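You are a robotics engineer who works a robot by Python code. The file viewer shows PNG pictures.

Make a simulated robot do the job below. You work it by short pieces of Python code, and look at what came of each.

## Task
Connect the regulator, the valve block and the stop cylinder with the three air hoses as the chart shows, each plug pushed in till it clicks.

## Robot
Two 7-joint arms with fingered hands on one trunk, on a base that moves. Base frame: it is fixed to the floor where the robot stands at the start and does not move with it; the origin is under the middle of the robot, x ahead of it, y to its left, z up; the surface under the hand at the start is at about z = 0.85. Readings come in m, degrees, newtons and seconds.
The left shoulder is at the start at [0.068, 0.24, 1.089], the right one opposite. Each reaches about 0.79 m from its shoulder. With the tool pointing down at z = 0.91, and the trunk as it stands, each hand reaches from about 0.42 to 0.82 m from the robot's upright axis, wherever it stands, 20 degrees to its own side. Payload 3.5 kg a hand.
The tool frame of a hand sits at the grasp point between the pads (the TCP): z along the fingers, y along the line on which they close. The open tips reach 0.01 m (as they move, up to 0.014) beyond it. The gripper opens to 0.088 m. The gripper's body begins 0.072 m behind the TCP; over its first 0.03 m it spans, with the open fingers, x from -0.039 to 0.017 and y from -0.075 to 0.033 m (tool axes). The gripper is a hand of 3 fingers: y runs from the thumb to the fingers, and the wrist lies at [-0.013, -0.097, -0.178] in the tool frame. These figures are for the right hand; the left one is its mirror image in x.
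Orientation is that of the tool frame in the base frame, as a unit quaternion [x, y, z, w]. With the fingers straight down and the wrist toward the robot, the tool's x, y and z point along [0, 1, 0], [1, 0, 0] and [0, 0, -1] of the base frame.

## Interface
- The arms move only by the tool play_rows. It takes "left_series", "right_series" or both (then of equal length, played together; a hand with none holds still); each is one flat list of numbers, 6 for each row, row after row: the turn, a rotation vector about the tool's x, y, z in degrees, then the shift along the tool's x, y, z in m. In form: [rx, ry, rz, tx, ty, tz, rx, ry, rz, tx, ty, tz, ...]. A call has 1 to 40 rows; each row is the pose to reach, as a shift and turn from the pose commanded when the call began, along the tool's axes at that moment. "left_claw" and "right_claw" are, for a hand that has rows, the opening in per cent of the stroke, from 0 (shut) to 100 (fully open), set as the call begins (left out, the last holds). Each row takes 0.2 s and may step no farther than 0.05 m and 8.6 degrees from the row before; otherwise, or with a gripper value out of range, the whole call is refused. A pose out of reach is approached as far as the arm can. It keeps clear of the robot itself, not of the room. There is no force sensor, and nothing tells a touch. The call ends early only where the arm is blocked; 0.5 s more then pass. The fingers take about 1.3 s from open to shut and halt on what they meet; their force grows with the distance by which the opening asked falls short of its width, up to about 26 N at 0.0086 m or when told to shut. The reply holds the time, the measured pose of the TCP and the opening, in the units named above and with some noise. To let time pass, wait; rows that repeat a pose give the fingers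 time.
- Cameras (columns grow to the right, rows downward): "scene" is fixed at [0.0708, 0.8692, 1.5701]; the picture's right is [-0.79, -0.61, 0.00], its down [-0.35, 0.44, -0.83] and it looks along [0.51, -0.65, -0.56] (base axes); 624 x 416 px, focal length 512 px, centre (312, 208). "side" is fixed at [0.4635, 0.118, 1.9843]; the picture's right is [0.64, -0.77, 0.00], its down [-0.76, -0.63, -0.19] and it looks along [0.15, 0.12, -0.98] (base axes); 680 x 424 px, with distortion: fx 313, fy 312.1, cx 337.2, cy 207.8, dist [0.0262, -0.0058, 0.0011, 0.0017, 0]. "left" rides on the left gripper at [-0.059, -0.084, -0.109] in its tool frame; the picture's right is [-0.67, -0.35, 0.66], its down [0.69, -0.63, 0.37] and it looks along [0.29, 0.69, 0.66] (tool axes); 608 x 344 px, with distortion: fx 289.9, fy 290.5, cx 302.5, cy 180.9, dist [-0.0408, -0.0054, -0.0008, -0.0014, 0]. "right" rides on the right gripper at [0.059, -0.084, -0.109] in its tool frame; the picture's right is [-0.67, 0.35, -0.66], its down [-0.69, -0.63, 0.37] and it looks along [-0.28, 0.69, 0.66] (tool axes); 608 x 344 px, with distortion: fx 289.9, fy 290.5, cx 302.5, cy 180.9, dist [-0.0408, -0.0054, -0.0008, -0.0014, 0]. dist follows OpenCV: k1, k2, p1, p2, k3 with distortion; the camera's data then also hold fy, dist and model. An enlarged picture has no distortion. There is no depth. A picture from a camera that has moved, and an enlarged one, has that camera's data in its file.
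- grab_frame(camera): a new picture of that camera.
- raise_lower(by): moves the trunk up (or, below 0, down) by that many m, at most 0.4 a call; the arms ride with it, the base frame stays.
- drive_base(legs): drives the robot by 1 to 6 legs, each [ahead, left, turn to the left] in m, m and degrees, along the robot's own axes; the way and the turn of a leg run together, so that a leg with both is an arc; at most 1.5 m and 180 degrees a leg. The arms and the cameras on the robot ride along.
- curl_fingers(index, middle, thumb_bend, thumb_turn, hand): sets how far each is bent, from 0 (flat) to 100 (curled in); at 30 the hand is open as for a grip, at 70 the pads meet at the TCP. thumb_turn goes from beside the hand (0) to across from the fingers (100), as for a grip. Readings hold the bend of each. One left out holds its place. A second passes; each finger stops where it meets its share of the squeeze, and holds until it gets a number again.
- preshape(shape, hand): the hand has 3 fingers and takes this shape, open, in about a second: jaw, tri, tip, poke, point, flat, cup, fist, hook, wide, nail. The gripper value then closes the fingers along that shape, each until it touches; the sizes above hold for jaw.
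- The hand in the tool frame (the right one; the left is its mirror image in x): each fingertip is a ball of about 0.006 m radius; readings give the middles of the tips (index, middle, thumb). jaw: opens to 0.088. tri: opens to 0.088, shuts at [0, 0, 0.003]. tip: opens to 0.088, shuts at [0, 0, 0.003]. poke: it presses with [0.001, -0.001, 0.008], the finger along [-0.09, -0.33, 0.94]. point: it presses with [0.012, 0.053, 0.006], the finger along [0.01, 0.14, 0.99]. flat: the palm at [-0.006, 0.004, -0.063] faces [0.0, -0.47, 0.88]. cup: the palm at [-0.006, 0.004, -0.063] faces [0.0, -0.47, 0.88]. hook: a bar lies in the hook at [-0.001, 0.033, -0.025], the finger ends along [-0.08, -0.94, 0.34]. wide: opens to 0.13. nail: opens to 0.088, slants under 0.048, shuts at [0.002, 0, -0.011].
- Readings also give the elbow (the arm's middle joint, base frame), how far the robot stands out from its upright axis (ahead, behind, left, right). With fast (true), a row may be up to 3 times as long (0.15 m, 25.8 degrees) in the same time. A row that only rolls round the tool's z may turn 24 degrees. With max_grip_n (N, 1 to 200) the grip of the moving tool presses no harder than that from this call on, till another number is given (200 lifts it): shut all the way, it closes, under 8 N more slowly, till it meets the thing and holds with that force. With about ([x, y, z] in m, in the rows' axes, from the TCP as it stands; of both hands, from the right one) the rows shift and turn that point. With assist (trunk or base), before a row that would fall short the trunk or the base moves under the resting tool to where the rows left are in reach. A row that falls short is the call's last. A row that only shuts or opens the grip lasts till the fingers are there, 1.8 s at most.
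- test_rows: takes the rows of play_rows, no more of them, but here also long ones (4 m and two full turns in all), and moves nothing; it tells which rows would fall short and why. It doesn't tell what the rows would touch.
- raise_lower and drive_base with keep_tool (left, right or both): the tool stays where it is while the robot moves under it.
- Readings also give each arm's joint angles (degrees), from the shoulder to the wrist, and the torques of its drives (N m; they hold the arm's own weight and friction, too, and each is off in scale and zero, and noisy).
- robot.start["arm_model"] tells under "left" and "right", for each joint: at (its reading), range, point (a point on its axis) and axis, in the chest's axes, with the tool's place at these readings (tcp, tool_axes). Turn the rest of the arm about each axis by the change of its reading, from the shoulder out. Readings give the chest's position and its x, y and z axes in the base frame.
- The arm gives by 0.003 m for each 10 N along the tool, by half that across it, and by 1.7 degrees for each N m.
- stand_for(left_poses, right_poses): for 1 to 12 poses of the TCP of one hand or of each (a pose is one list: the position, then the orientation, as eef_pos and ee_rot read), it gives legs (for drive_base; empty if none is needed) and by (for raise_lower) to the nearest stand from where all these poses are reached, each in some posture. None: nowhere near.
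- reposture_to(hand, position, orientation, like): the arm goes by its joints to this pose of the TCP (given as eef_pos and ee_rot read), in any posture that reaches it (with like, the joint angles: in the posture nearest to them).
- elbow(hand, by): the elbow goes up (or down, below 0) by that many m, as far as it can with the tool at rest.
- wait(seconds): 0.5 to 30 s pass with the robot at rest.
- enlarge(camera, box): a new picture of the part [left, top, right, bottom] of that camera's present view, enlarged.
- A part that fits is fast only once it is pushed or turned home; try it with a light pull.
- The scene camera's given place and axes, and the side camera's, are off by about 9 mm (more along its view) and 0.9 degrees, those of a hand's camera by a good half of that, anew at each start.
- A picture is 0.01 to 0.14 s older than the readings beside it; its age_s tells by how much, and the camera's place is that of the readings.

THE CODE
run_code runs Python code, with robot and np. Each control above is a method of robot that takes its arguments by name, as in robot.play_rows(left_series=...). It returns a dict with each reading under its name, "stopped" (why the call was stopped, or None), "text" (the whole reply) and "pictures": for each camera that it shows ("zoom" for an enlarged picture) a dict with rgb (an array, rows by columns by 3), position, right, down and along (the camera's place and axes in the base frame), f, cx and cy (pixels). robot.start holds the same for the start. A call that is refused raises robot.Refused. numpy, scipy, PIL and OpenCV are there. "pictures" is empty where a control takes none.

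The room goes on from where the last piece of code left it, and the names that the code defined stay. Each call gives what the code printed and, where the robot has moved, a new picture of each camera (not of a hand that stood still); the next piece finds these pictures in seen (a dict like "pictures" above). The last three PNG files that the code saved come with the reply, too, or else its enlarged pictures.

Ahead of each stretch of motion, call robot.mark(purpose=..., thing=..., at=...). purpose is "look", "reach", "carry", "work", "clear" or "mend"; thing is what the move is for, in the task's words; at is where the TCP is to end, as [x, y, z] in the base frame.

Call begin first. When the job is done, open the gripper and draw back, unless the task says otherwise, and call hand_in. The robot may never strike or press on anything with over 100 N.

Request:
begin()

```text
The code runs in /workdir/runs/start0.
time: 0.0
left_eef_pos: [0.3164, 0.3607, 1.2153]
left_ee_rot: [0.707, 0.707, 0.0, 0.0]
left_opening: 0.0877
left_shape: jaw
left_bend: [30.0, 30.0, 30.0, 97.0]
left_fingertips: [[-0.0054, 0.0491, 0.0023], [0.0086, 0.0494, 0.0025], [-0.0002, -0.0494, 0.001]]
left_joint angles: [-8.3, 104.2, 82.2, 115.0, 161.0, -136.6, 92.0]
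left_joint torques: [2.27, 8.57, 3.11, -2.23, -0.2, 0.0, 0.03]
left_elbow: [0.0976, 0.5258, 1.1863]
right_eef_pos: [0.4049, 0.0174, 1.1495]
right_ee_rot: [0.708, 0.707, 0.0, -0.001]
right_opening: 0.0872
right_shape: jaw
right_bend: [30.0, 30.0, 30.0, 97.0]
right_fingertips: [[0.0057, 0.0492, 0.0019], [-0.0086, 0.0506, 0.003], [-0.0002, -0.0497, 0.0008]]
right_joint angles: [143.9, 47.4, -81.3, 110.9, -115.1, 106.1, -118.9]
right_joint torques: [8.15, 3.91, 6.38, -2.92, -0.44, -0.29, 0.1]
right_elbow: [0.2944, -0.2818, 1.3337]
trunk travel left (down, up): [-0.175, 0.28]
robot x, y, heading: [0.0001, 0.0011, 0.1]
stands out: [0.469, 0.23, 0.595, 0.334]
chest position: [0.0348, 0.0005, 1.0939]
chest axes: [[0.9783, -0.0003, -0.2074], [0.0, 1.0, -0.0014], [0.2074, 0.0014, 0.9783]]
at 0 s; pictures: scene, right, left, side
```

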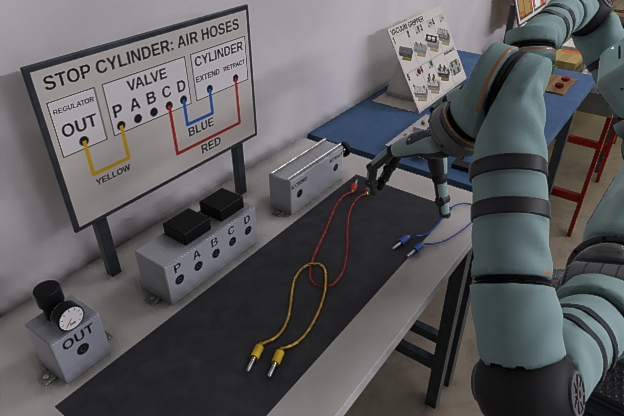

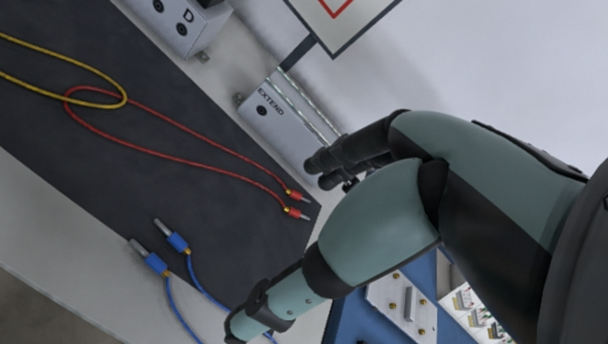

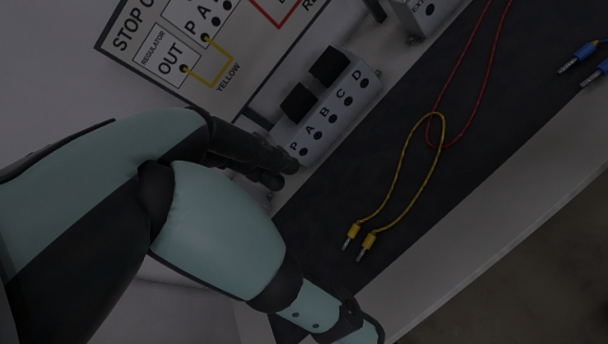

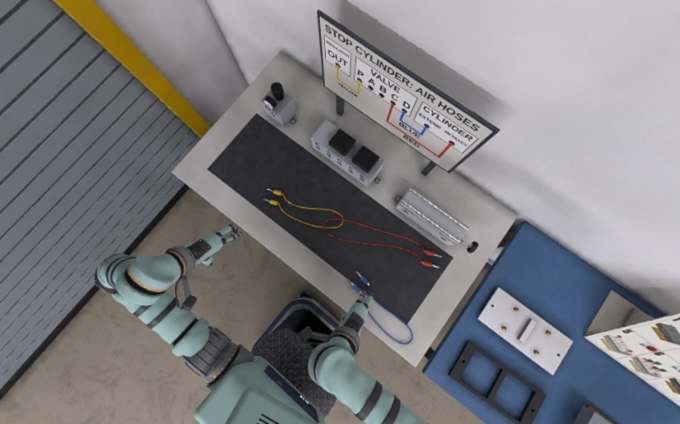

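```python
import json, cv2
from PIL import Image
print({k:(v if k not in('pictures',) else None) for k,v in robot.start.items() if k!='text'})
for c,p in robot.start['pictures'].items():
    print(c,{k:v for k,v in p.items() if k!='rgb'})
r=robot.enlarge(camera='scene',box=[10,0,270,230])
print(r['text'])
print({k:v for k,v in r['pictures']['zoom'].items() if k!='rgb'}, r['pictures']['zoom']['rgb'].shape)
r=robot.enlarge(camera='scene',box=[120,175,280,315])
r=robot.enlarge(camera='scene',box=[255,125,385,225])
```

```text
{'stopped': None, 'time': 0.0, 'left_eef_pos': [0.3164, 0.3607, 1.2153], 'left_ee_rot': [0.707, 0.707, 0.0, 0.0], 'left_opening': 0.0877, 'left_shape': 'jaw', 'left_bend': [30.0, 30.0, 30.0, 97.0], 'left_fingertips': [[-0.0054, 0.0491, 0.0023], [0.0086, 0.0494, 0.0025], [-0.0002, -0.0494, 0.001]], 'left_joint angles': [-8.3, 104.2, 82.2, 115.0, 161.0, -136.6, 92.0], 'left_joint torques': [2.27, 8.57, 3.11, -2.23, -0.2, 0.0, 0.03], 'left_elbow': [0.0976, 0.5258, 1.1863], 'right_eef_pos': [0.4049, 0.0174, 1.1495], 'right_ee_rot': [0.708, 0.707, 0.0, -0.001], 'right_opening': 0.0872, 'right_shape': 'jaw', 'right_bend': [30.0, 30.0, 30.0, 97.0], 'right_fingertips': [[0.0057, 0.0492, 0.0019], [-0.0086, 0.0506, 0.003], [-0.0002, -0.0497, 0.0008]], 'right_joint angles': [143.9, 47.4, -81.3, 110.9, -115.1, 106.1, -118.9], 'right_joint torques': [8.15, 3.91, 6.38, -2.92, -0.44, -0.29, 0.1], 'right_elbow': [0.2944, -0.2818, 1.3337], 'trunk travel left (down, up)': [-0.175, 0.28], 'robot x, y, heading': [0.0001, 0.0011, 0.1], 'stands out': [0.469, 0.23, 0.595, 0.334], 'chest position': [0.0348, 0.0005, 1.0939], 'chest axes': [[0.9783, -0.0003, -0.2074], [0.0, 1.0, -0.0014], [0.2074, 0.0014, 0.9783]], 'pictures': None, 'arm_model': {'left': {'at': [-8.33, 104.21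, 82.21, 115.03, 161.01, -136.6, 92.0], 'range': [[-66.0, 170.0], [-23.0, 147.0], [-147.0, 147.0], [2.0, 144.0], [-164.0, 164.0], [-164.0, 164.0], [-172.0, 172.0]], 'point': [[0.037, 0.1715, 0.001], [0.0341, 0.2388, 0.0013], [0.0333, 0.3263, 0.0236], [0.0395, 0.5238, 0.1027], [0.0657, 0.4892, 0.1882], [0.1149, 0.3681, 0.332], [0.1565, 0.3683, 0.2961]], 'axis': [[0.001, -0.9549, -0.2968], [0.9898, 0.0433, -0.1359], [0.0084, -0.9689, -0.2473], [0.9613, 0.0759, -0.2647], [-0.253, 0.6233, -0.7399], [-0.9443, 0.0303, -0.3276], [-0.7566, -0.0035, 0.6539]], 'slides': [False, False, False, False, False, False, False], 'tcp': [0.2471, 0.3561, 0.1786], 'tool_axes': [[-0.0012, 1.0, 0.0039], [0.9776, 0.0004, 0.2107], [0.2107, 0.0041, -0.9775]]}, 'right': {'at': [143.89, 47.36, -81.26, 110.89, -115.12, 106.1, -118.92], 'range': [[-66.0, 170.0], [-23.0, 147.0], [-147.0, 147.0], [2.0, 144.0], [-164.0, 164.0], [-164.0, 164.0], [-172.0, 172.0]], 'point': [[0.0371, -0.1745, 0.0005], [0.0487, -0.2313, 0.0349], [0.0946, -0.2561, 0.1086], [0.2065, -0.2863, 0.2871], [0.2198, -0.1927, 0.3034], [0.2153, 0.0009, 0.2864], [0.2568, 0.001, 0.2503]], 'axis': [[-0.0005, -0.9557, 0.2942], [0.8093, -0.1732, -0.5612], [0.5076, -0.2747, 0.8167], [-0.8449, 0.0274, 0.5343], [-0.023, 0.9959, -0.0875], [-0.1201, 0.4205, -0.8993], [0.7549, 0.0023, -0.6559]], 'slides': [False, False, False, False, False, False, False], 'tcp': [0.3471, 0.0141, 0.1326], 'tool_axes': [[-0.0012, 1.0, 0.0021], [0.9781, 0.0007, 0.2081], [0.2081, 0.0023, -0.9781]]}}}
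scene {'position': array([0.0708, 0.8692, 1.5701]), 'right': array([-0.7891, -0.6143,  0.    ]), 'down': array([-0.3452,  0.4435, -0.8271]), 'along': array([ 0.5081, -0.6527, -0.562 ]), 'f': 511.9, 'cx': 312.0, 'cy': 208.0, 'age_s': 0.105}
right {'position': array([0.3209, 0.0763, 1.2598]), 'right': array([ 0.3487, -0.6687,  0.6567]), 'down': array([-0.6299, -0.6861, -0.3641]), 'along': array([ 0.694 , -0.2867, -0.6605]), 'f': 289.9, 'cx': 302.5, 'cy': 180.9, 'fy': 290.5, 'dist': array([-0.0408, -0.0054, -0.0008, -0.0014,  0.    ]), 'model': 'radial', 'age_s': 0.105}
left {'position': array([0.2308, 0.3012, 1.3237]), 'right': array([-0.3476, -0.6682, -0.6578]), 'down': array([-0.6283,  0.6867, -0.3656]), 'along': array([ 0.696 ,  0.2862, -0.6586]), 'f': 289.9, 'cx': 302.5, 'cy': 180.9, 'fy': 290.5, 'dist': array([-0.0408, -0.0054, -0.0008, -0.0014,  0.    ]), 'model': 'radial', 'age_s': 0.082}
side {'position': array([0.4635, 0.118 , 1.9843]), 'right': array([ 0.6374, -0.7705,  0.    ]), 'down': array([-0.7563, -0.6257, -0.1911]), 'along': array([ 0.1472,  0.1218, -0.9816]), 'f': 313.0, 'cx': 337.2, 'cy': 207.8, 'fy': 312.1, 'dist': array([ 0.0262, -0.0058,  0.0011,  0.0017,  0.    ]), 'model': 'radial', 'age_s': 0.086}
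1.81 times; it has an f, cx and cy of its own
{'position': array([0.0708, 0.8692, 1.5701]), 'right': array([-0.7891, -0.6143,  0.    ]), 'down': array([-0.3452,  0.4435, -0.8271]), 'along': array([ 0.5081, -0.6527, -0.562 ]), 'f': 925.9, 'cx': 564.3, 'cy': 376.2, 'age_s': 0.105} (416, 624, 3)
at 0 s; pictures: 002_zoom.png, 003_zoom.png, 004_zoom.png
```

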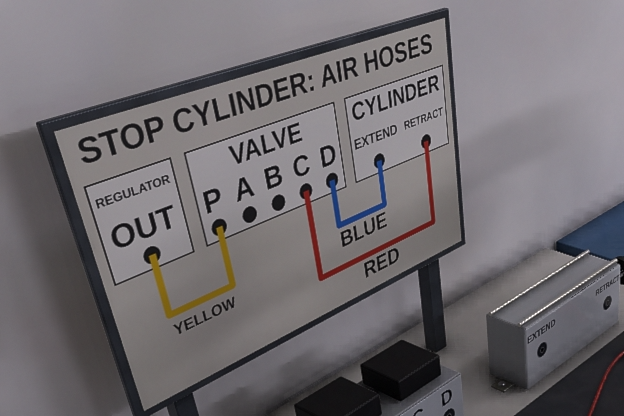

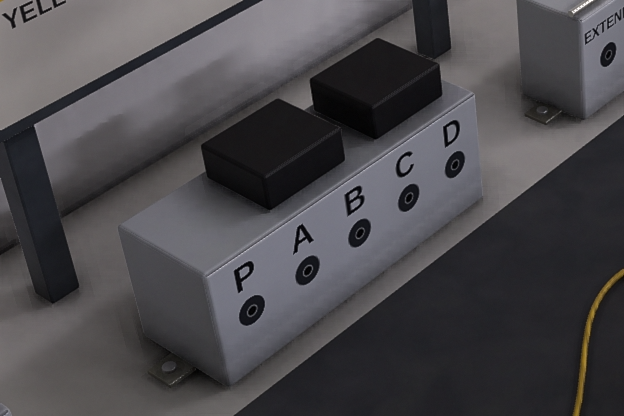

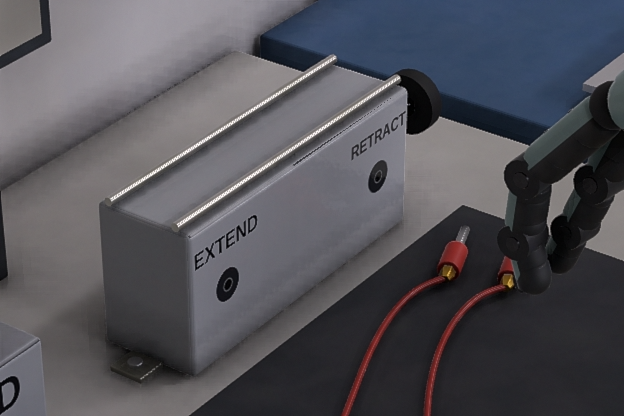

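```python
from scipy.spatial.transform import Rotation as Rot
from scipy.optimize import least_squares
np.set_printoptions(precision=4,suppress=True,linewidth=160)
Z={}
def zoom(name,cam,box):
    r=robot.enlarge(camera=cam,box=box)
    p=r['pictures']['zoom']; p['cam']=cam; Z[name]=p
    return p
def ray(p,u,v):
    if 'dist' in p and p['dist'] is not None:
        K=np.array([[p['f'],0,p['cx']],[0,p['fy'],p['cy']],[0,0,1]])
        x,y=cv2.undistortPoints(np.array([[[u,v]]],float),K,np.array(p['dist']))[0,0]
    else:
        x=(u-p['cx'])/p['f']; y=(v-p['cy'])/p.get('fy',p['f'])
    d=np.array(p['right'])*x+np.array(p['down'])*y+np.array(p['along'])
    return np.array(p['position']),d/np.linalg.norm(d)
def proj(p,X):
    X=np.array(X)-p['position']
    x,y,z=X@p['right'],X@p['down'],X@p['along']
    x/=z;y/=z
    if 'dist' in p and p['dist'] is not None:
        k1,k2,p1,p2,k3=p['dist'];r2=x*x+y*y
        s=1+k1*r2+k2*r2*r2
        x,y=x*s+2*p1*x*y+p2*(r2+2*x*x),y*s+p1*(r2+2*y*y)+2*p2*x*y
    return np.array([p['cx']+p['f']*x,p['cy']+p.get('fy',p['f'])*y])
def onz(p,u,v,z):
    o,d=ray(p,u,v); return o+d*(z-o[2])/d[2]
def tri(obs):
    A=np.zeros((3,3));b=np.zeros(3);R=[]
    for p,u,v in obs:
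        o,d=ray(p,u,v);M=np.eye(3)-np.outer(d,d);A+=M;b+=M@o;R.append((o,M))
    X=np.linalg.solve(A,b)
    return X,[round(float(np.linalg.norm(M@(X-o))),4) for o,M in R]
S=robot.start['pictures']
zoom('sc_yel','scene',[215,320,325,393])
zoom('sc_reg','scene',[10,280,160,400])
zoom('sc_blue','scene',[380,190,490,270])
```

```text
at 0 s; pictures: 005_zoom.png, 006_zoom.png, 007_zoom.png
```

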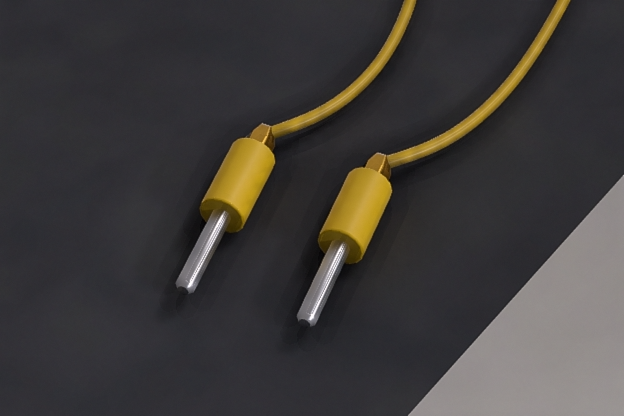

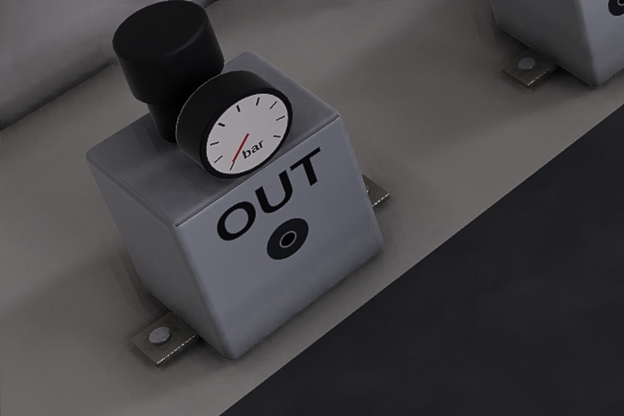

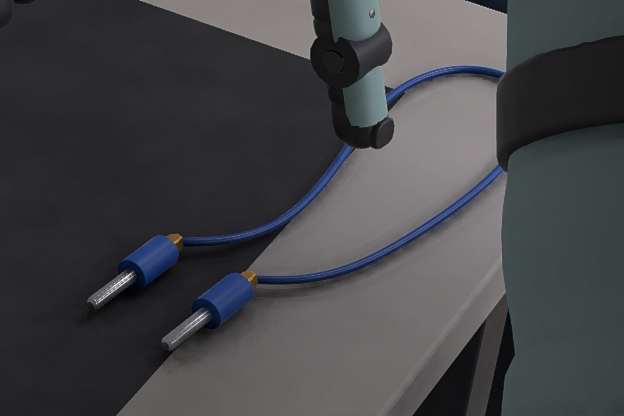

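```python
zoom('si_all','side',[200,70,500,360])
zoom('si_yel','side',[250,160,370,245])
zoom('si_blue','side',[330,230,470,350])
```

```text
at 0 s; pictures: 008_zoom.png, 009_zoom.png, 010_zoom.png
```

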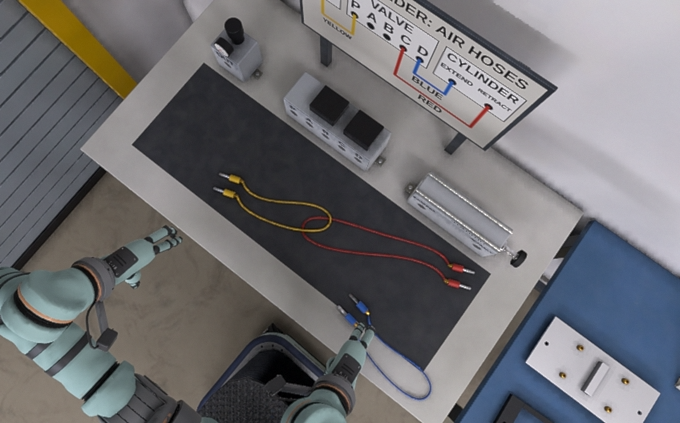

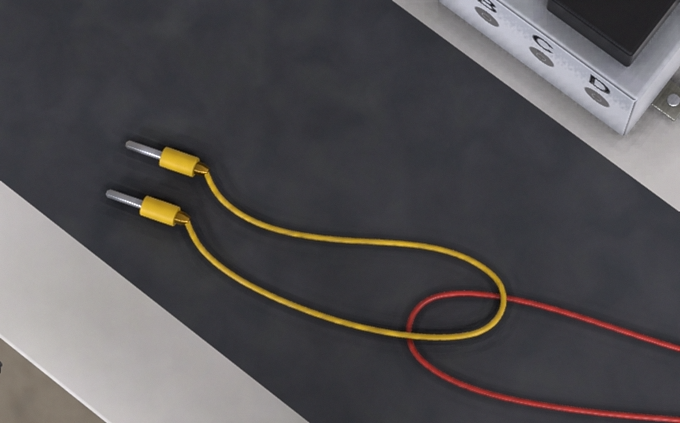

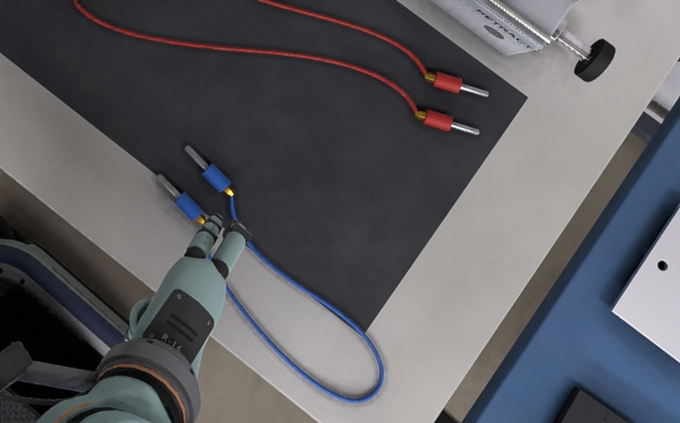

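```python
zoom('r_blue','right',[110,200,230,290])
zoom('r_red','right',[220,85,360,230])
zoom('l_yel','left',[310,200,420,275])
```

```text
at 0 s; pictures: 011_zoom.png, 012_zoom.png, 013_zoom.png
```

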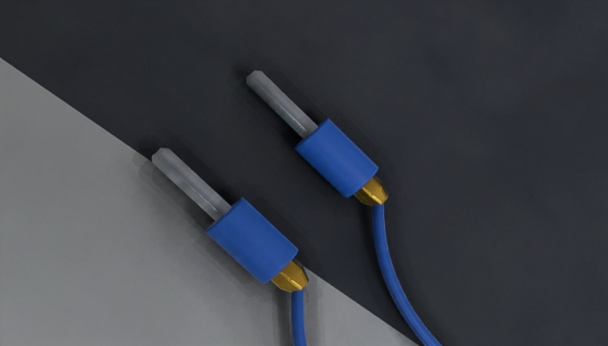

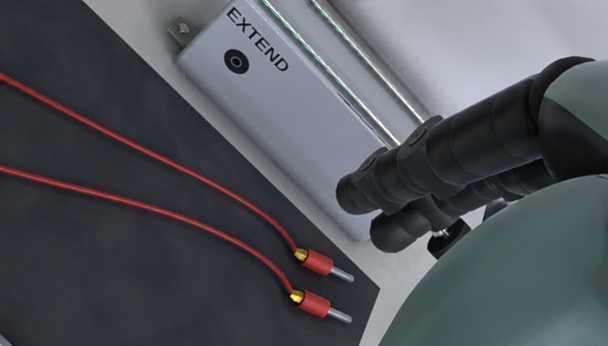

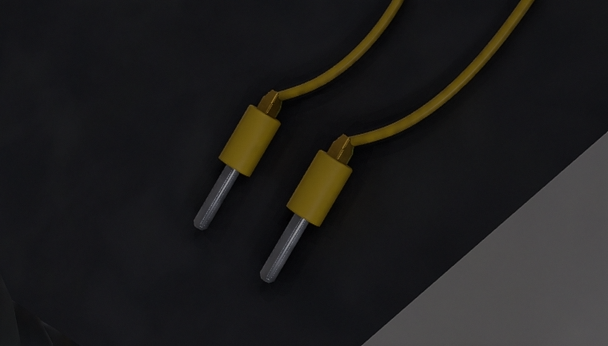

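```python
zoom('l_valve','left',[265,45,400,180])
zoom('r_valve','right',[130,0,250,70])
zoom('sc_valve','scene',[160,205,264,295])
```

```text
at 0 s; pictures: 014_zoom.png, 015_zoom.png, 016_zoom.png
```

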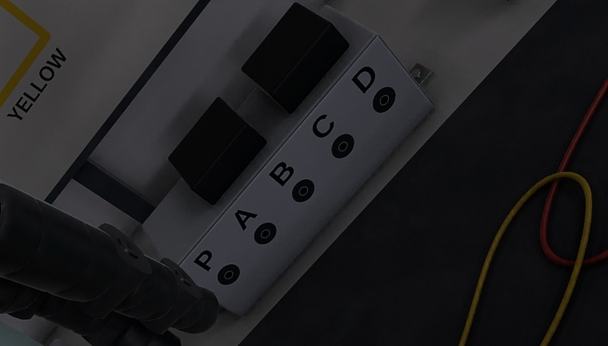

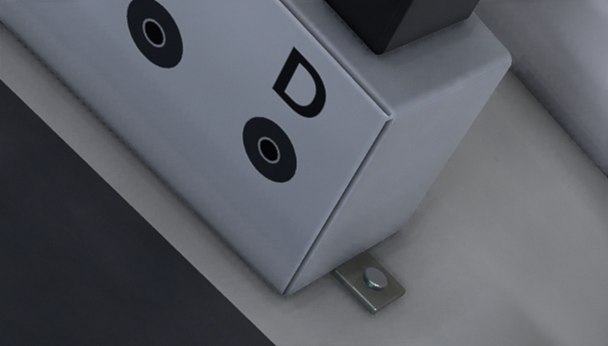

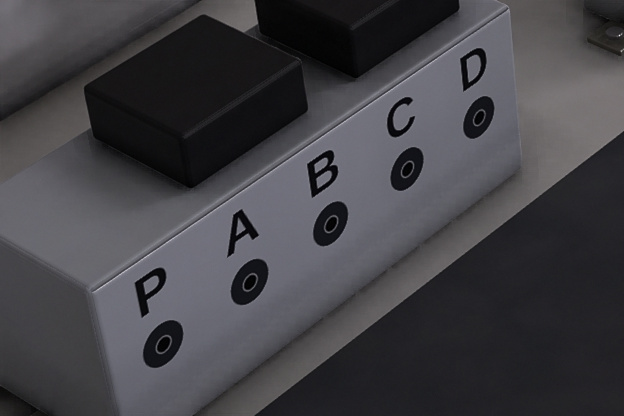

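```python
zoom('si_valve','side',[295,115,405,190])
zoom('si_cyl','side',[385,180,495,275])
zoom('si_reg','side',[235,70,345,140])
```

```text
at 0 s; pictures: 017_zoom.png, 018_zoom.png, 019_zoom.png
```

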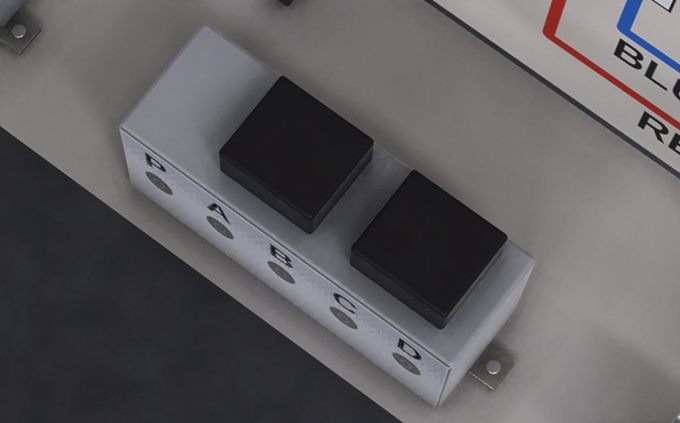

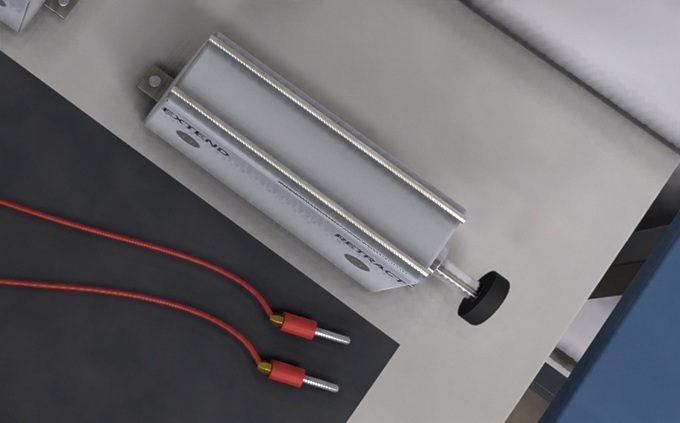

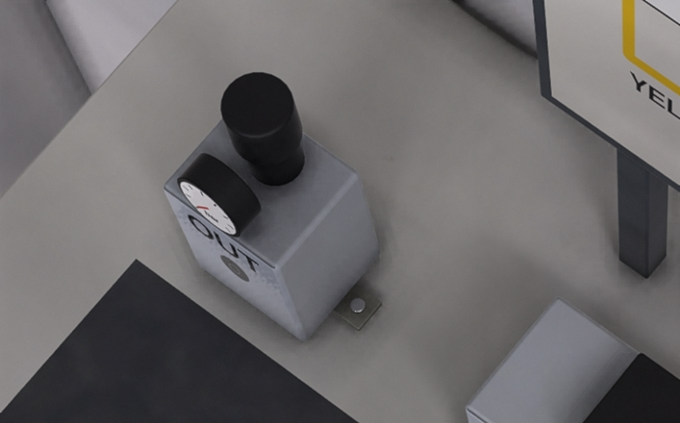

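```python
zoom('sc_cyl','scene',[255,125,385,225])
OBS=[] # (pic name, point name, u, v)
def add(n,**k):
    for a,(u,v) in k.items(): OBS.append((n,a,u,v))
add('sc_valve',P=(163,344),A=(249.5,282),B=(330.5,223.5),C=(406.5,169),D=(478.5,117.5),vtl=(93,291))
add('l_valve',P=(229,274),A=(265.5,233.5),B=(303,190.5),C=(343,146),D=(384,99.5),vtr=(377,35),vscr=(420,73))
add('r_valve',C=(154,33),D=(269,150),vtr=(389,118),vscr=(375,276),vbr=(284,293))
add('si_valve',P=(159,183),A=(220,227),B=(281.5,271.5),C=(343,317.5),D=(406,363.5),vtl=(121,128),vtr=(450,367),vscr=(493,367),vbr=(437,406),rscr=(19,31))
add('sc_cyl',E=(227.5,284),R=(377.5,176),cscr=(135,362),r1t=(466,228),matfr=(463,205))
add('si_cyl',E=(188,138.5),R=(356.5,262),cscr=(154,81),r1t=(349,340),r2t=(338,388),matfr=(400,345))
add('r_red',E=(236.5,61.5),r1t=(353,279),r2t=(350,320),cscr=(184,28),matfr=(380,288))
add('sc_reg',O=(287.5,239.5))
add('si_reg',O=(235,267),rscr=(357,305))
add('sc_yel',y1t=(184,290),y2t=(305,323),y1b=(267,130),y2b=(382,159))
add('si_yel',y1t=(126,145),y2t=(107,193),y1b=(206,171),y2b=(189,220))
add('l_yel',y1t=(199,228),y2t=(266,280),y1b=(275,92),y2b=(345,137))
add('sc_blue',b1t=(90,304),b2t=(165,346),b1b=(180,239),b2b=(253,277))
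add('si_blue',b1t=(187,147),b2t=(159,176),b1b=(232,195),r1t=(488,94),r2t=(479,132),matfr=(527,97))
add('r_blue',b1t=(251,74),b2t=(157,152),b1b=(383,202),b2b=(302,288))
def corr(p,c):
    q=dict(p); R=Rot.from_rotvec(c[3:]).as_matrix()
    q['position']=np.array(p['position'])+c[:3]
    for k in('right','down','along'): q[k]=R@np.array(p[k])
    return q
names=sorted({o[1] for o in OBS}); cams=['scene','side','left','right']
X0={n:tri([(Z[o[0]],o[2],o[3]) for o in OBS if o[1]==n]) for n in names}
for n in names: print(n,X0[n])
def res(x):
    C={c:x[6*i:6*i+6] for i,c in enumerate(cams)}
    P={n:x[24+3*i:27+3*i] for i,n in enumerate(names)}
    r=[]
    for pn,n,u,v in OBS:
        p=Z[pn]; r+=list((proj(corr(p,C[p['cam']]),P[n])-[u,v])/1.5)
    for c in cams:
        s=1 if c in('scene','side') else .55
        r+=list(C[c][:3]/(.006*s))+list(C[c][3:]/np.radians(.6*s))
    return np.array(r)
s=least_squares(res,np.r_[np.zeros(24),np.concatenate([X0[n][0] for n in names])],loss='soft_l1')
CC={c:s.x[6*i:6*i+6] for i,c in enumerate(cams)}
PT={n:s.x[24+3*i:27+3*i] for i,n in enumerate(names)}
for c in cams: print(c,CC[c][:3],np.degrees(CC[c][3:]))
for n in names: print(n,PT[n])
print(np.abs(s.fun[:2*len(OBS)]).max(),s.fun[:2*len(OBS)].std())
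```

```text
A (array([0.7464, 0.3951, 0.8984]), [0.014, 0.0022, 0.0122])
B (array([0.7486, 0.3451, 0.8983]), [0.0141, 0.0021, 0.0122])
C (array([0.7477, 0.2968, 0.8997]), [0.0133, 0.0026, 0.0047, 0.0131])
D (array([0.7497, 0.2469, 0.8995]), [0.0134, 0.0032, 0.0049, 0.013])
E (array([0.7581, 0.0578, 0.8958]), [0.014, 0.0125, 0.0043])
O (array([0.738 , 0.6571, 0.8974]), [0.0132, 0.0132])
P (array([0.7441, 0.4449, 0.8991]), [0.0138, 0.0024, 0.012])
R (array([ 0.7661, -0.1069,  0.8915]), [0.0129, 0.0129])
b1b (array([ 0.4813, -0.0063,  0.8525]), [0.0116, 0.0106, 0.0027])
b1t (array([0.4886, 0.0588, 0.8533]), [0.0113, 0.0108, 0.004])
b2b (array([0.4341, 0.0012, 0.86  ]), [0.0048, 0.0048])
b2t (array([0.4492, 0.0628, 0.8525]), [0.0107, 0.0104, 0.004])
cscr (array([0.7905, 0.1062, 0.8525]), [0.0141, 0.0131, 0.0043])
matfr (array([ 0.7523, -0.1804,  0.8399]), [0.0178, 0.0084, 0.0029, 0.0085])
r1t (array([ 0.7272, -0.1454,  0.848 ]), [0.018, 0.0088, 0.0024, 0.0084])
r2t (array([ 0.7009, -0.1621,  0.8349]), [0.0016, 0.0029, 0.0013])
rscr (array([0.4635, 0.118 , 1.9843]), [0.0, 0.0])
vbr (array([0.7702, 0.2274, 0.8329]), [0.0027, 0.0027])
vscr (array([0.8069, 0.2087, 0.8474]), [0.0087, 0.0069, 0.0056])
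vtl (array([0.7451, 0.4706, 0.9445]), [0.0127, 0.0127])
vtr (array([0.7624, 0.2218, 0.9422]), [0.0066, 0.0063, 0.0042])
y1b (array([0.5338, 0.4387, 0.8568]), [0.0116, 0.0117, 0.001])
y1t (array([0.5106, 0.4992, 0.8562]), [0.0105, 0.0113, 0.0027])
y2b (array([0.4977, 0.4248, 0.8556]), [0.0113, 0.0116, 0.0017])
y2t (array([0.4741, 0.4855, 0.8554]), [0.0102, 0.0116, 0.0029])
scene [0. 0. 0.] [0. 0. 0.]
side [0. 0. 0.] [0. 0. 0.]
left [0. 0. 0.] [0. 0. 0.]
right [0. 0. 0.] [0. 0. 0.]
A [0.7464 0.3951 0.8984]
B [0.7486 0.3451 0.8983]
C [0.7477 0.2968 0.8997]
D [0.7497 0.2469 0.8995]
E [0.7581 0.0578 0.8958]
O [0.738  0.6571 0.8974]
P [0.7441 0.4449 0.8991]
R [ 0.7661 -0.1069  0.8915]
b1b [ 0.4813 -0.0063  0.8525]
b1t [0.4886 0.0588 0.8533]
b2b [0.4341 0.0012 0.86  ]
b2t [0.4492 0.0628 0.8525]
cscr [0.7905 0.1062 0.8525]
matfr [ 0.7523 -0.1804  0.8399]
r1t [ 0.7272 -0.1454  0.848 ]
r2t [ 0.7009 -0.1621  0.8349]
rscr [0.4635 0.118  1.9843]
vbr [0.7702 0.2274 0.8329]
vscr [0.8069 0.2087 0.8474]
vtl [0.7451 0.4706 0.9445]
vtr [0.7624 0.2218 0.9422]
y1b [0.5338 0.4387 0.8568]
y1t [0.5106 0.4992 0.8562]
y2b [0.4977 0.4248 0.8556]
y2t [0.4741 0.4855 0.8554]
24.09087615147996 8.599172900809188
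at 0 s; pictures: 020_zoom.png
```

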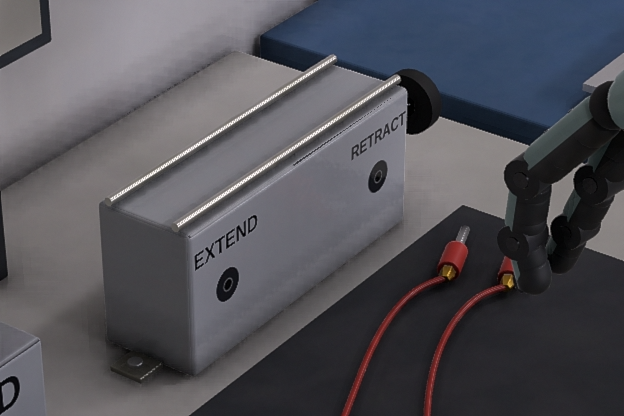

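```python
OBS=[o for o in OBS if o[1]!='rscr']
names=sorted({o[1] for o in OBS})
s=least_squares(res,np.r_[np.zeros(24),np.concatenate([X0[n][0] for n in names])],x_scale=0.01)
s=least_squares(res,s.x,x_scale=0.01,loss='soft_l1')
CC={c:s.x[6*i:6*i+6] for i,c in enumerate(cams)}
PT={n:s.x[24+3*i:27+3*i] for i,n in enumerate(names)}
for c in cams: print(c,CC[c][:3],np.degrees(CC[c][3:]))
for n in names: print(n,PT[n])
print(np.abs(s.fun[:2*len(OBS)]).max(),s.fun[:2*len(OBS)].std())
for o,r in zip(OBS,s.fun[:2*len(OBS)].reshape(-1,2)):
    if np.abs(r).max()>1.3: print(o,r*1.5)
```

```text
scene [-0.0012  0.0025  0.0093] [-0.0643 -0.1065  0.4169]
side [-0.0011  0.0008 -0.0062] [-0.1359  0.7354 -0.0168]
left [ 0.0036  0.0009 -0.0042] [ 0.144   0.0408 -0.0626]
right [-0.0021 -0.0021  0.0034] [-0.0971 -0.2036  0.0442]
A [0.7379 0.3954 0.9055]
B [0.7398 0.3462 0.9059]
C [0.7416 0.2968 0.9057]
D [0.7433 0.2475 0.9058]
E [0.7501 0.0599 0.9066]
O [0.7289 0.6568 0.9041]
P [0.736  0.4447 0.9055]
R [ 0.7557 -0.0975  0.9075]
b1b [ 0.4765 -0.0042  0.8663]
b1t [0.4835 0.0602 0.8661]
b2b [ 0.438  -0.0005  0.8655]
b2t [0.4449 0.0642 0.8653]
cscr [0.7825 0.1077 0.8629]
matfr [ 0.7378 -0.1723  0.8581]
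r1t [ 0.7133 -0.1382  0.8656]
r2t [ 0.6783 -0.1536  0.8639]
vbr [0.7459 0.2197 0.8592]
vscr [0.7883 0.2076 0.863 ]
vtl [0.7364 0.4714 0.9526]
vtr [0.746  0.2199 0.9528]
y1b [0.5276 0.4376 0.8656]
y1t [0.5052 0.4974 0.8645]
y2b [0.4917 0.4238 0.8654]
y2t [0.469  0.4837 0.8641]
2.5421977995404936 0.3548872546099525
('l_valve', 'vscr', 420, 73) [-3.8133  0.0658]
at 0 s; pictures: none, as the robot has not moved
```

```python
for i in range(4):
    r=robot.grab_frame(camera='left'); p=r['pictures']['left']
    print(p['position'],p['right'],p['along'])
print(r.keys()); print(r['text'])
zoom('sc_rtips','scene',[355,150,459,225])
zoom('l_tips','left',[225,110,330,200])
zoom('r_tips','right',[270,125,375,215])
```

```text
[0.2308 0.3012 1.3237] [-0.3476 -0.6682 -0.6578] [ 0.696   0.2862 -0.6586]
[0.2308 0.3012 1.3237] [-0.3476 -0.6682 -0.6578] [ 0.696   0.2862 -0.6586]
[0.2308 0.3012 1.3237] [-0.3476 -0.6682 -0.6578] [ 0.696   0.2862 -0.6586]
[0.2308 0.3012 1.3237] [-0.3476 -0.6682 -0.6578] [ 0.696   0.2862 -0.6586]
dict_keys(['stopped', 'text', 'taken', 'pictures'])
taken
at 0 s; pictures: 025_zoom.png, 026_zoom.png, 027_zoom.png
```

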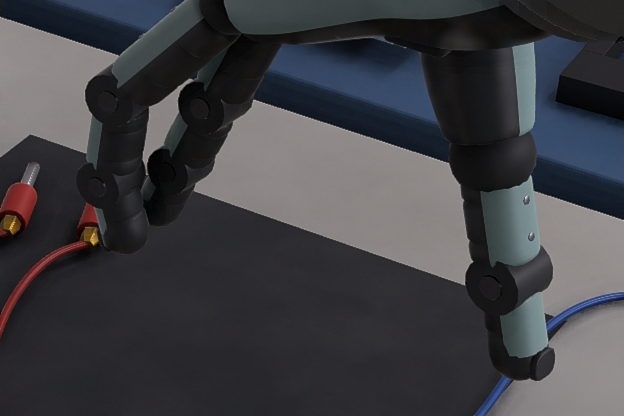

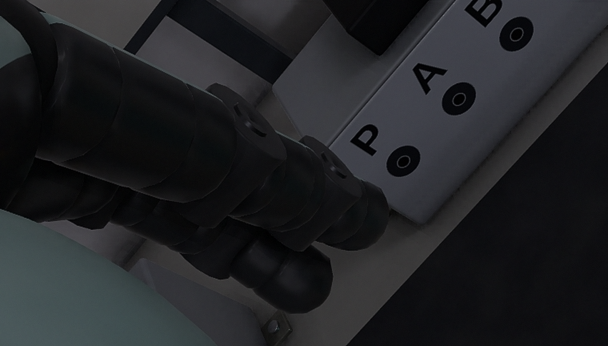

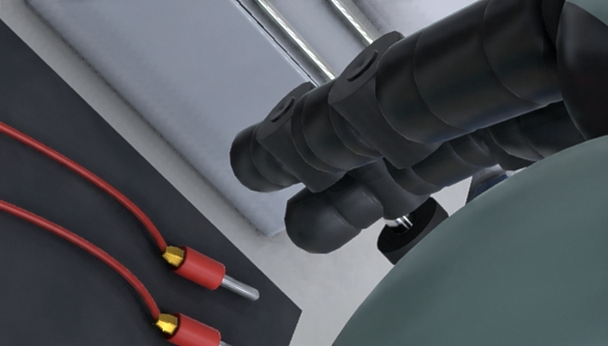

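```python
ST=dict(robot.start)
def pose(h,st=None):
    st=st or ST
    return np.array(st[h+'_eef_pos']),Rot.from_quat(st[h+'_ee_rot'])
def tipsW(h,st=None):
    st=st or ST
    p,R=pose(h,st); return [p+R.apply(t) for t in st[h+'_fingertips']]
def bright(im,g=0.55):
    return (255*(im/255.)**g).astype(np.uint8)
def overlay(p,pts,name,rad=None,g=1):
    im=bright(p['rgb'],g).copy()
    for X in pts:
        u=proj(p,X); d=(np.array(X)-p['position'])@p['along']
        c=tuple(int(round(a*16)) for a in u)
        if rad: cv2.circle(im,c,int(16*rad*p['f']/d),(0,255,0),1,cv2.LINE_AA,4)
        cv2.circle(im,c,24,(255,0,0),-1,cv2.LINE_AA,4)
    Image.fromarray(im).save(name)
overlay(corr(Z['sc_rtips'],CC['scene']),tipsW('right'),'a.png',.006,.7)
overlay(Z['l_tips'],tipsW('left'),'b.png',.006,.5)
overlay(Z['r_tips'],tipsW('right'),'c.png',.006,.7)
TH=20
def Rg(h,head,th=TH):
    # tool orientation that holds a level plug whose pin points along heading head
    a=np.array([np.cos(np.radians(head)),np.sin(np.radians(head)),0]); t=np.radians(th); up=np.array([0,0,1.])
    z=-up*np.cos(t)+a*np.sin(t); f=a*np.cos(t)+up*np.sin(t)
    x=f if h=='left' else -f
    return Rot.from_matrix(np.c_[x,np.cross(z,x),z])
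def P7(p,R): return list(map(float,p))+list(map(float,R.as_quat()))
n=np.array([np.cos(np.radians(2.04)),np.sin(np.radians(2.04)),0])
def head(a,b): d=PT[a]-PT[b]; return np.degrees(np.arctan2(d[1],d[0]))
for k in('y1','y2','b1','b2'): print(k,head(k+'t',k+'b'),np.linalg.norm(PT[k+'t']-PT[k+'b']))
q=corr(Z['si_cyl'],CC['side'])
for k,(u,v) in dict(r1b=(270,319),r2b=(259,366)).items(): PT[k]=onz(q,u,v,.8655); print(k,PT[k],head(k[:2]+'t',k))
def gp(k): return PT[k+'b']+0.3*(PT[k+'t']-PT[k+'b'])
for nm,ps in dict(yel=[P7(gp(k),Rg('left',head(k+'t',k+'b'))) for k in('y1','y2')]+[P7(PT[k]-n*d,Rg('left',2)) for k in 'OP' for d in(.015,.07)],
                  blue=[P7(gp(k),Rg('left',head(k+'t',k+'b'))) for k in('b1','b2')]+[P7(PT[k]-n*d,Rg('left',2)) for k in 'DE' for d in(.015,.07)]).items():
    print(nm,robot.stand_for(left_poses=ps)['text'])
ps=[P7(gp(k),Rg('right',head(k+'t',k+'b'))) for k in('r1','r2')]+[P7(PT[k]-n*d,Rg('right',2)) for k in 'CR' for d in(.015,.07)]
print('red',robot.stand_for(right_poses=ps)['text'])
q=corr(Z['si_all'],CC['side'])
for u,v in[(82,150),(415,423),(585,212),(133,143),(205,63),(425,380),(215,385),(270,325),(320,355)]: print((u,v),onz(q,u,v,.857),onz(q,u,v,.3))
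```

```text
y1 110.50671203337723 0.06393913957922734
y2 110.70768114934124 0.06400353391089618
b1 83.80405411841056 0.0648057128891793
b2 83.93593157455919 0.0650081925504209
r1b [ 0.6872 -0.08    0.8655] -65.85136264340579
r2b [ 0.6524 -0.0953  0.8655] -66.00329751379465
yel legs: [[0.225, 0.3, 0.0]]
by: 0.1
blue legs: [[0.15, 0.075, 0.0]]
by: 0.0
red legs: [[0.225, 0.15, 0.0]]
by: 0.0
(82, 150) [0.3297 0.8116 0.857 ] [0.2637 1.1558 0.3   ]
(415, 423) [ 0.3549 -0.2365  0.857 ] [ 0.3015 -0.413   0.3   ]
(585, 212) [ 1.0086 -0.2627  0.857 ] [ 1.28   -0.4523  0.3   ]
(133, 143) [0.4259 0.7239 0.857 ] [0.4078 1.0245 0.3   ]
(205, 63) [0.7058 0.7294 0.857 ] [0.8268 1.0328 0.3   ]
(425, 380) [ 0.4436 -0.1976  0.857 ] [ 0.4343 -0.3548  0.3   ]
(215, 385) [0.1243 0.1705 0.857 ] [-0.0437  0.1962  0.3   ]
(270, 325) [0.308  0.1602 0.857 ] [0.2312 0.1807 0.3   ]
(320, 355) [0.3311 0.0254 0.857 ] [ 0.2659 -0.0211  0.3   ]
at 0 s; pictures: scene, side, a.png, b.png, c.png
```

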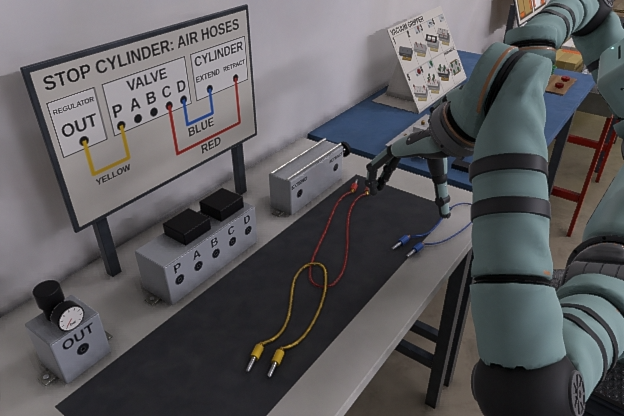

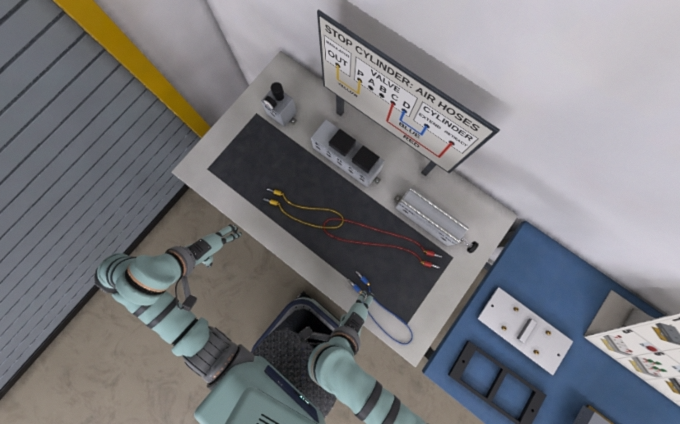

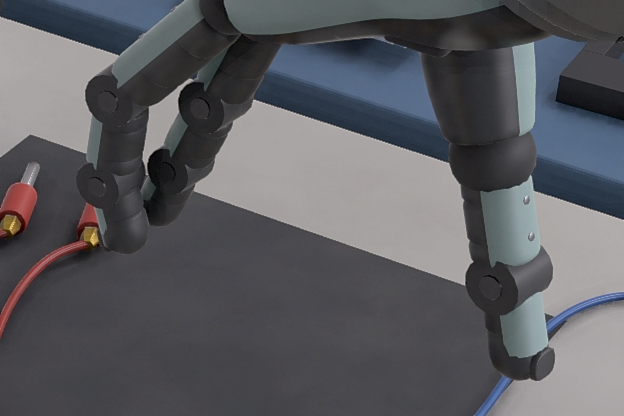

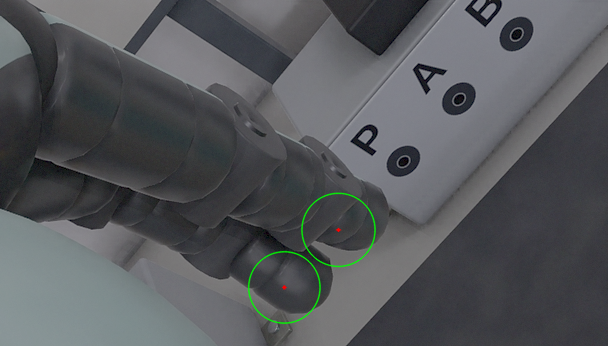

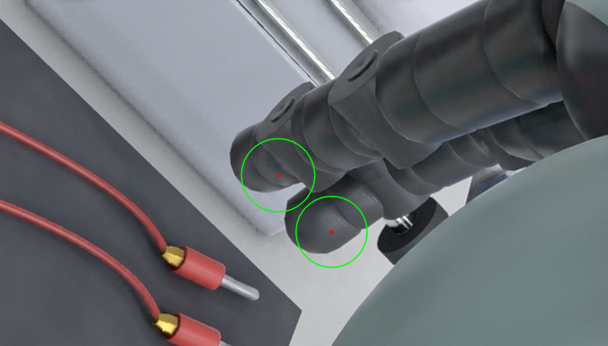

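```python
overlay(corr(Z['sc_rtips'],CC['scene']),tipsW('left'),'a.png',.006,.7)
p=zoom('si_base','side',[170,255,440,424]); Image.fromarray(bright(p['rgb'],.6)).save('b.png')
p=zoom('sc_base','scene',[340,200,624,416]); Image.fromarray(bright(p['rgb'],.6)).save('c.png')
```

```text
at 0 s; pictures: a.png, b.png, c.png
```

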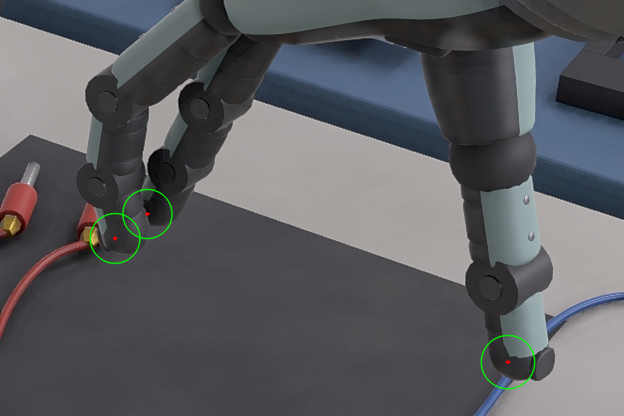

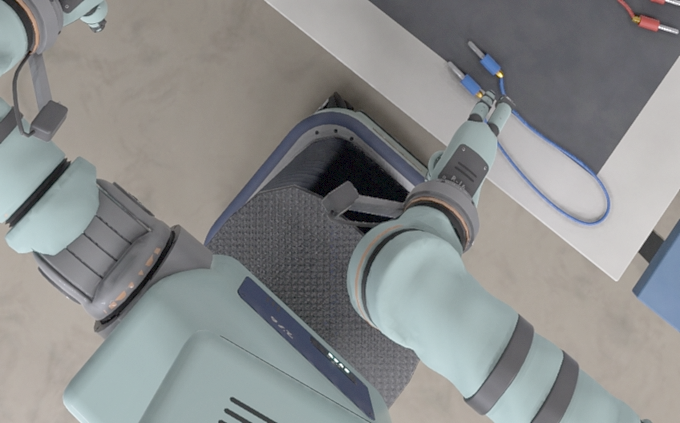

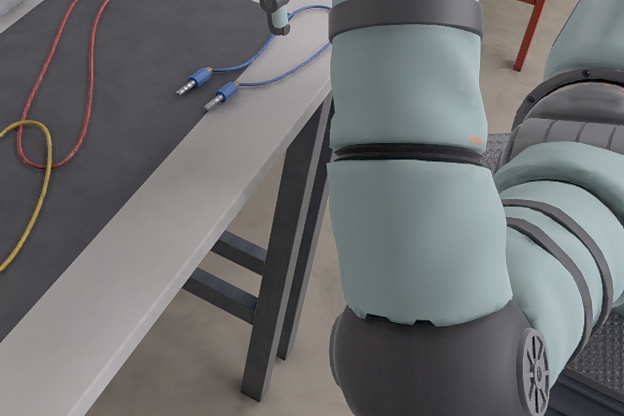

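```python
AM=robot.start['arm_model']
def chest(st=None):
    st=st or ST
    return np.array(st['chest position']),np.array(st['chest axes']).T
def rodr(a,t):
    K=np.array([[0,-a[2],a[1]],[a[2],0,-a[0]],[-a[1],a[0],0]]); return np.eye(3)+np.sin(t)*K+(1-np.cos(t))*K@K
for h in AM:
    m=AM[h]; m['A']=np.array(m['axis']); m['A']/=np.linalg.norm(m['A'],axis=1)[:,None]; m['P']=np.array(m['point']); m['lim']=np.array(m['range'])
    m['R0']=Rot.from_matrix(np.array(m['tool_axes']).T).as_matrix()
def fk(h,q,full=False):
    m=AM[h]; R=np.eye(3); t=np.zeros(3); pts=[];ax=[]
    for i in range(7):
        pts.append(R@m['P'][i]+t); ax.append(R@m['A'][i])
        Ri=rodr(m['A'][i],np.radians(q[i]-m['at'][i])); t=t+R@(m['P'][i]-Ri@m['P'][i]); R=R@Ri
    p=R@np.array(m['tcp'])+t; Rt=R@m['R0']
    return (p,Rt,np.array(pts),np.array(ax)) if full else (p,Rt)
c0,C0=chest()
for h in AM:
    p,R,pts,ax=fk(h,ST[h+'_joint angles'],True); print(h,c0+C0@p,ST[h+'_eef_pos']); print(c0+pts@C0.T)
def ik(h,p,R,q0,c,C,it=60):
    m=AM[h]; pc=C.T@(np.array(p)-c); Rc=C.T@R.as_matrix(); q=np.array(q0,float)
    for k in range(it):
        a,Ra,pts,ax=fk(h,q,True)
        e=np.r_[pc-a,0.2*Rot.from_matrix(Rc@Ra.T).as_rotvec()]
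        if np.linalg.norm(e)<2e-4: break
        J=np.r_[np.cross(ax,a-pts).T,0.2*ax.T]
        dq=J.T@np.linalg.solve(J@J.T+1e-4*np.eye(6),e); dq=np.degrees(dq); dq*=min(1,15/np.abs(dq).max())
        q=np.clip(q+dq,m['lim'][:,0]+2,m['lim'][:,1]-2)
    return q,np.linalg.norm(e)
def chest_at(x,y,hd,dz=0):
    Rz=Rot.from_euler('z',hd,degrees=True).as_matrix()
    return Rz@c0+[x,y,dz],Rz@C0
q=corr(S['scene'],CC['scene']); print('leg',onz(q,431,405,0),onz(q,446,378,0))
for h,ks in(('left',['O','P','D','E']),('right',['C','R'])):
  for k in ks:
    for th in(20,30):
      w=PT[k]-n*.015+Rg(h,2,th).apply([.013 if h=='left' else -.013,-.097,-.178]); print(h,k,th,w)
for h in AM:
    p,R,pts,ax=fk(h,ST[h+'_joint angles'],True)
    print(R.T@(pts[5]-p),R.T@ax[6],np.linalg.norm(np.diff(pts,axis=0),axis=1))
```

```text
left [0.3136 0.3569 1.217 ] [0.3164, 0.3607, 1.2153]
[[0.0712 0.172  1.087 ]
 [0.0684 0.2393 1.0878]
 [0.0723 0.3268 1.1096]
 [0.0947 0.5244 1.1854]
 [0.1381 0.49   1.2637]
 [0.216  0.3692 1.3944]
 [0.2493 0.3693 1.3507]]
right [0.402  0.0144 1.1516] [0.4049, 0.0174, 1.1495]
[[ 0.0712 -0.174   1.0869]
 [ 0.0897 -0.2308  1.1183]
 [ 0.1498 -0.2555  1.1809]
 [ 0.2963 -0.2857  1.3324]
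 [ 0.3128 -0.192   1.3454]
 [ 0.305   0.0015  1.3294]
 [ 0.3381  0.0015  1.2855]]
leg [ 0.4253 -0.2499  0.    ] [ 0.435  -0.3868  0.    ]
left O 20 [0.6619 0.7515 1.0758]
left O 30 [0.6329 0.7505 1.0648]
left P 20 [0.669  0.5394 1.0772]
left P 30 [0.64   0.5384 1.0662]
left D 20 [0.6763 0.3422 1.0776]
left D 30 [0.6472 0.3412 1.0665]
left E 20 [0.6831 0.1546 1.0783]
left E 30 [0.6541 0.1536 1.0672]
right C 20 [0.6813 0.1977 1.0774]
right C 30 [0.6523 0.1966 1.0663]
right R 20 [ 0.6954 -0.1967  1.0792]
right R 30 [ 0.6664 -0.1977  1.0682]
[ 0.0128 -0.0969 -0.1778] [-0.     -0.6018 -0.7986] [0.0674 0.0903 0.2128 0.0959 0.1943 0.0549]
[-0.0127 -0.0969 -0.1779] [0.     0.6019 0.7986] [0.0674 0.0903 0.2128 0.0959 0.1944 0.055 ]
at 0 s; pictures: none, as the robot has not moved
```

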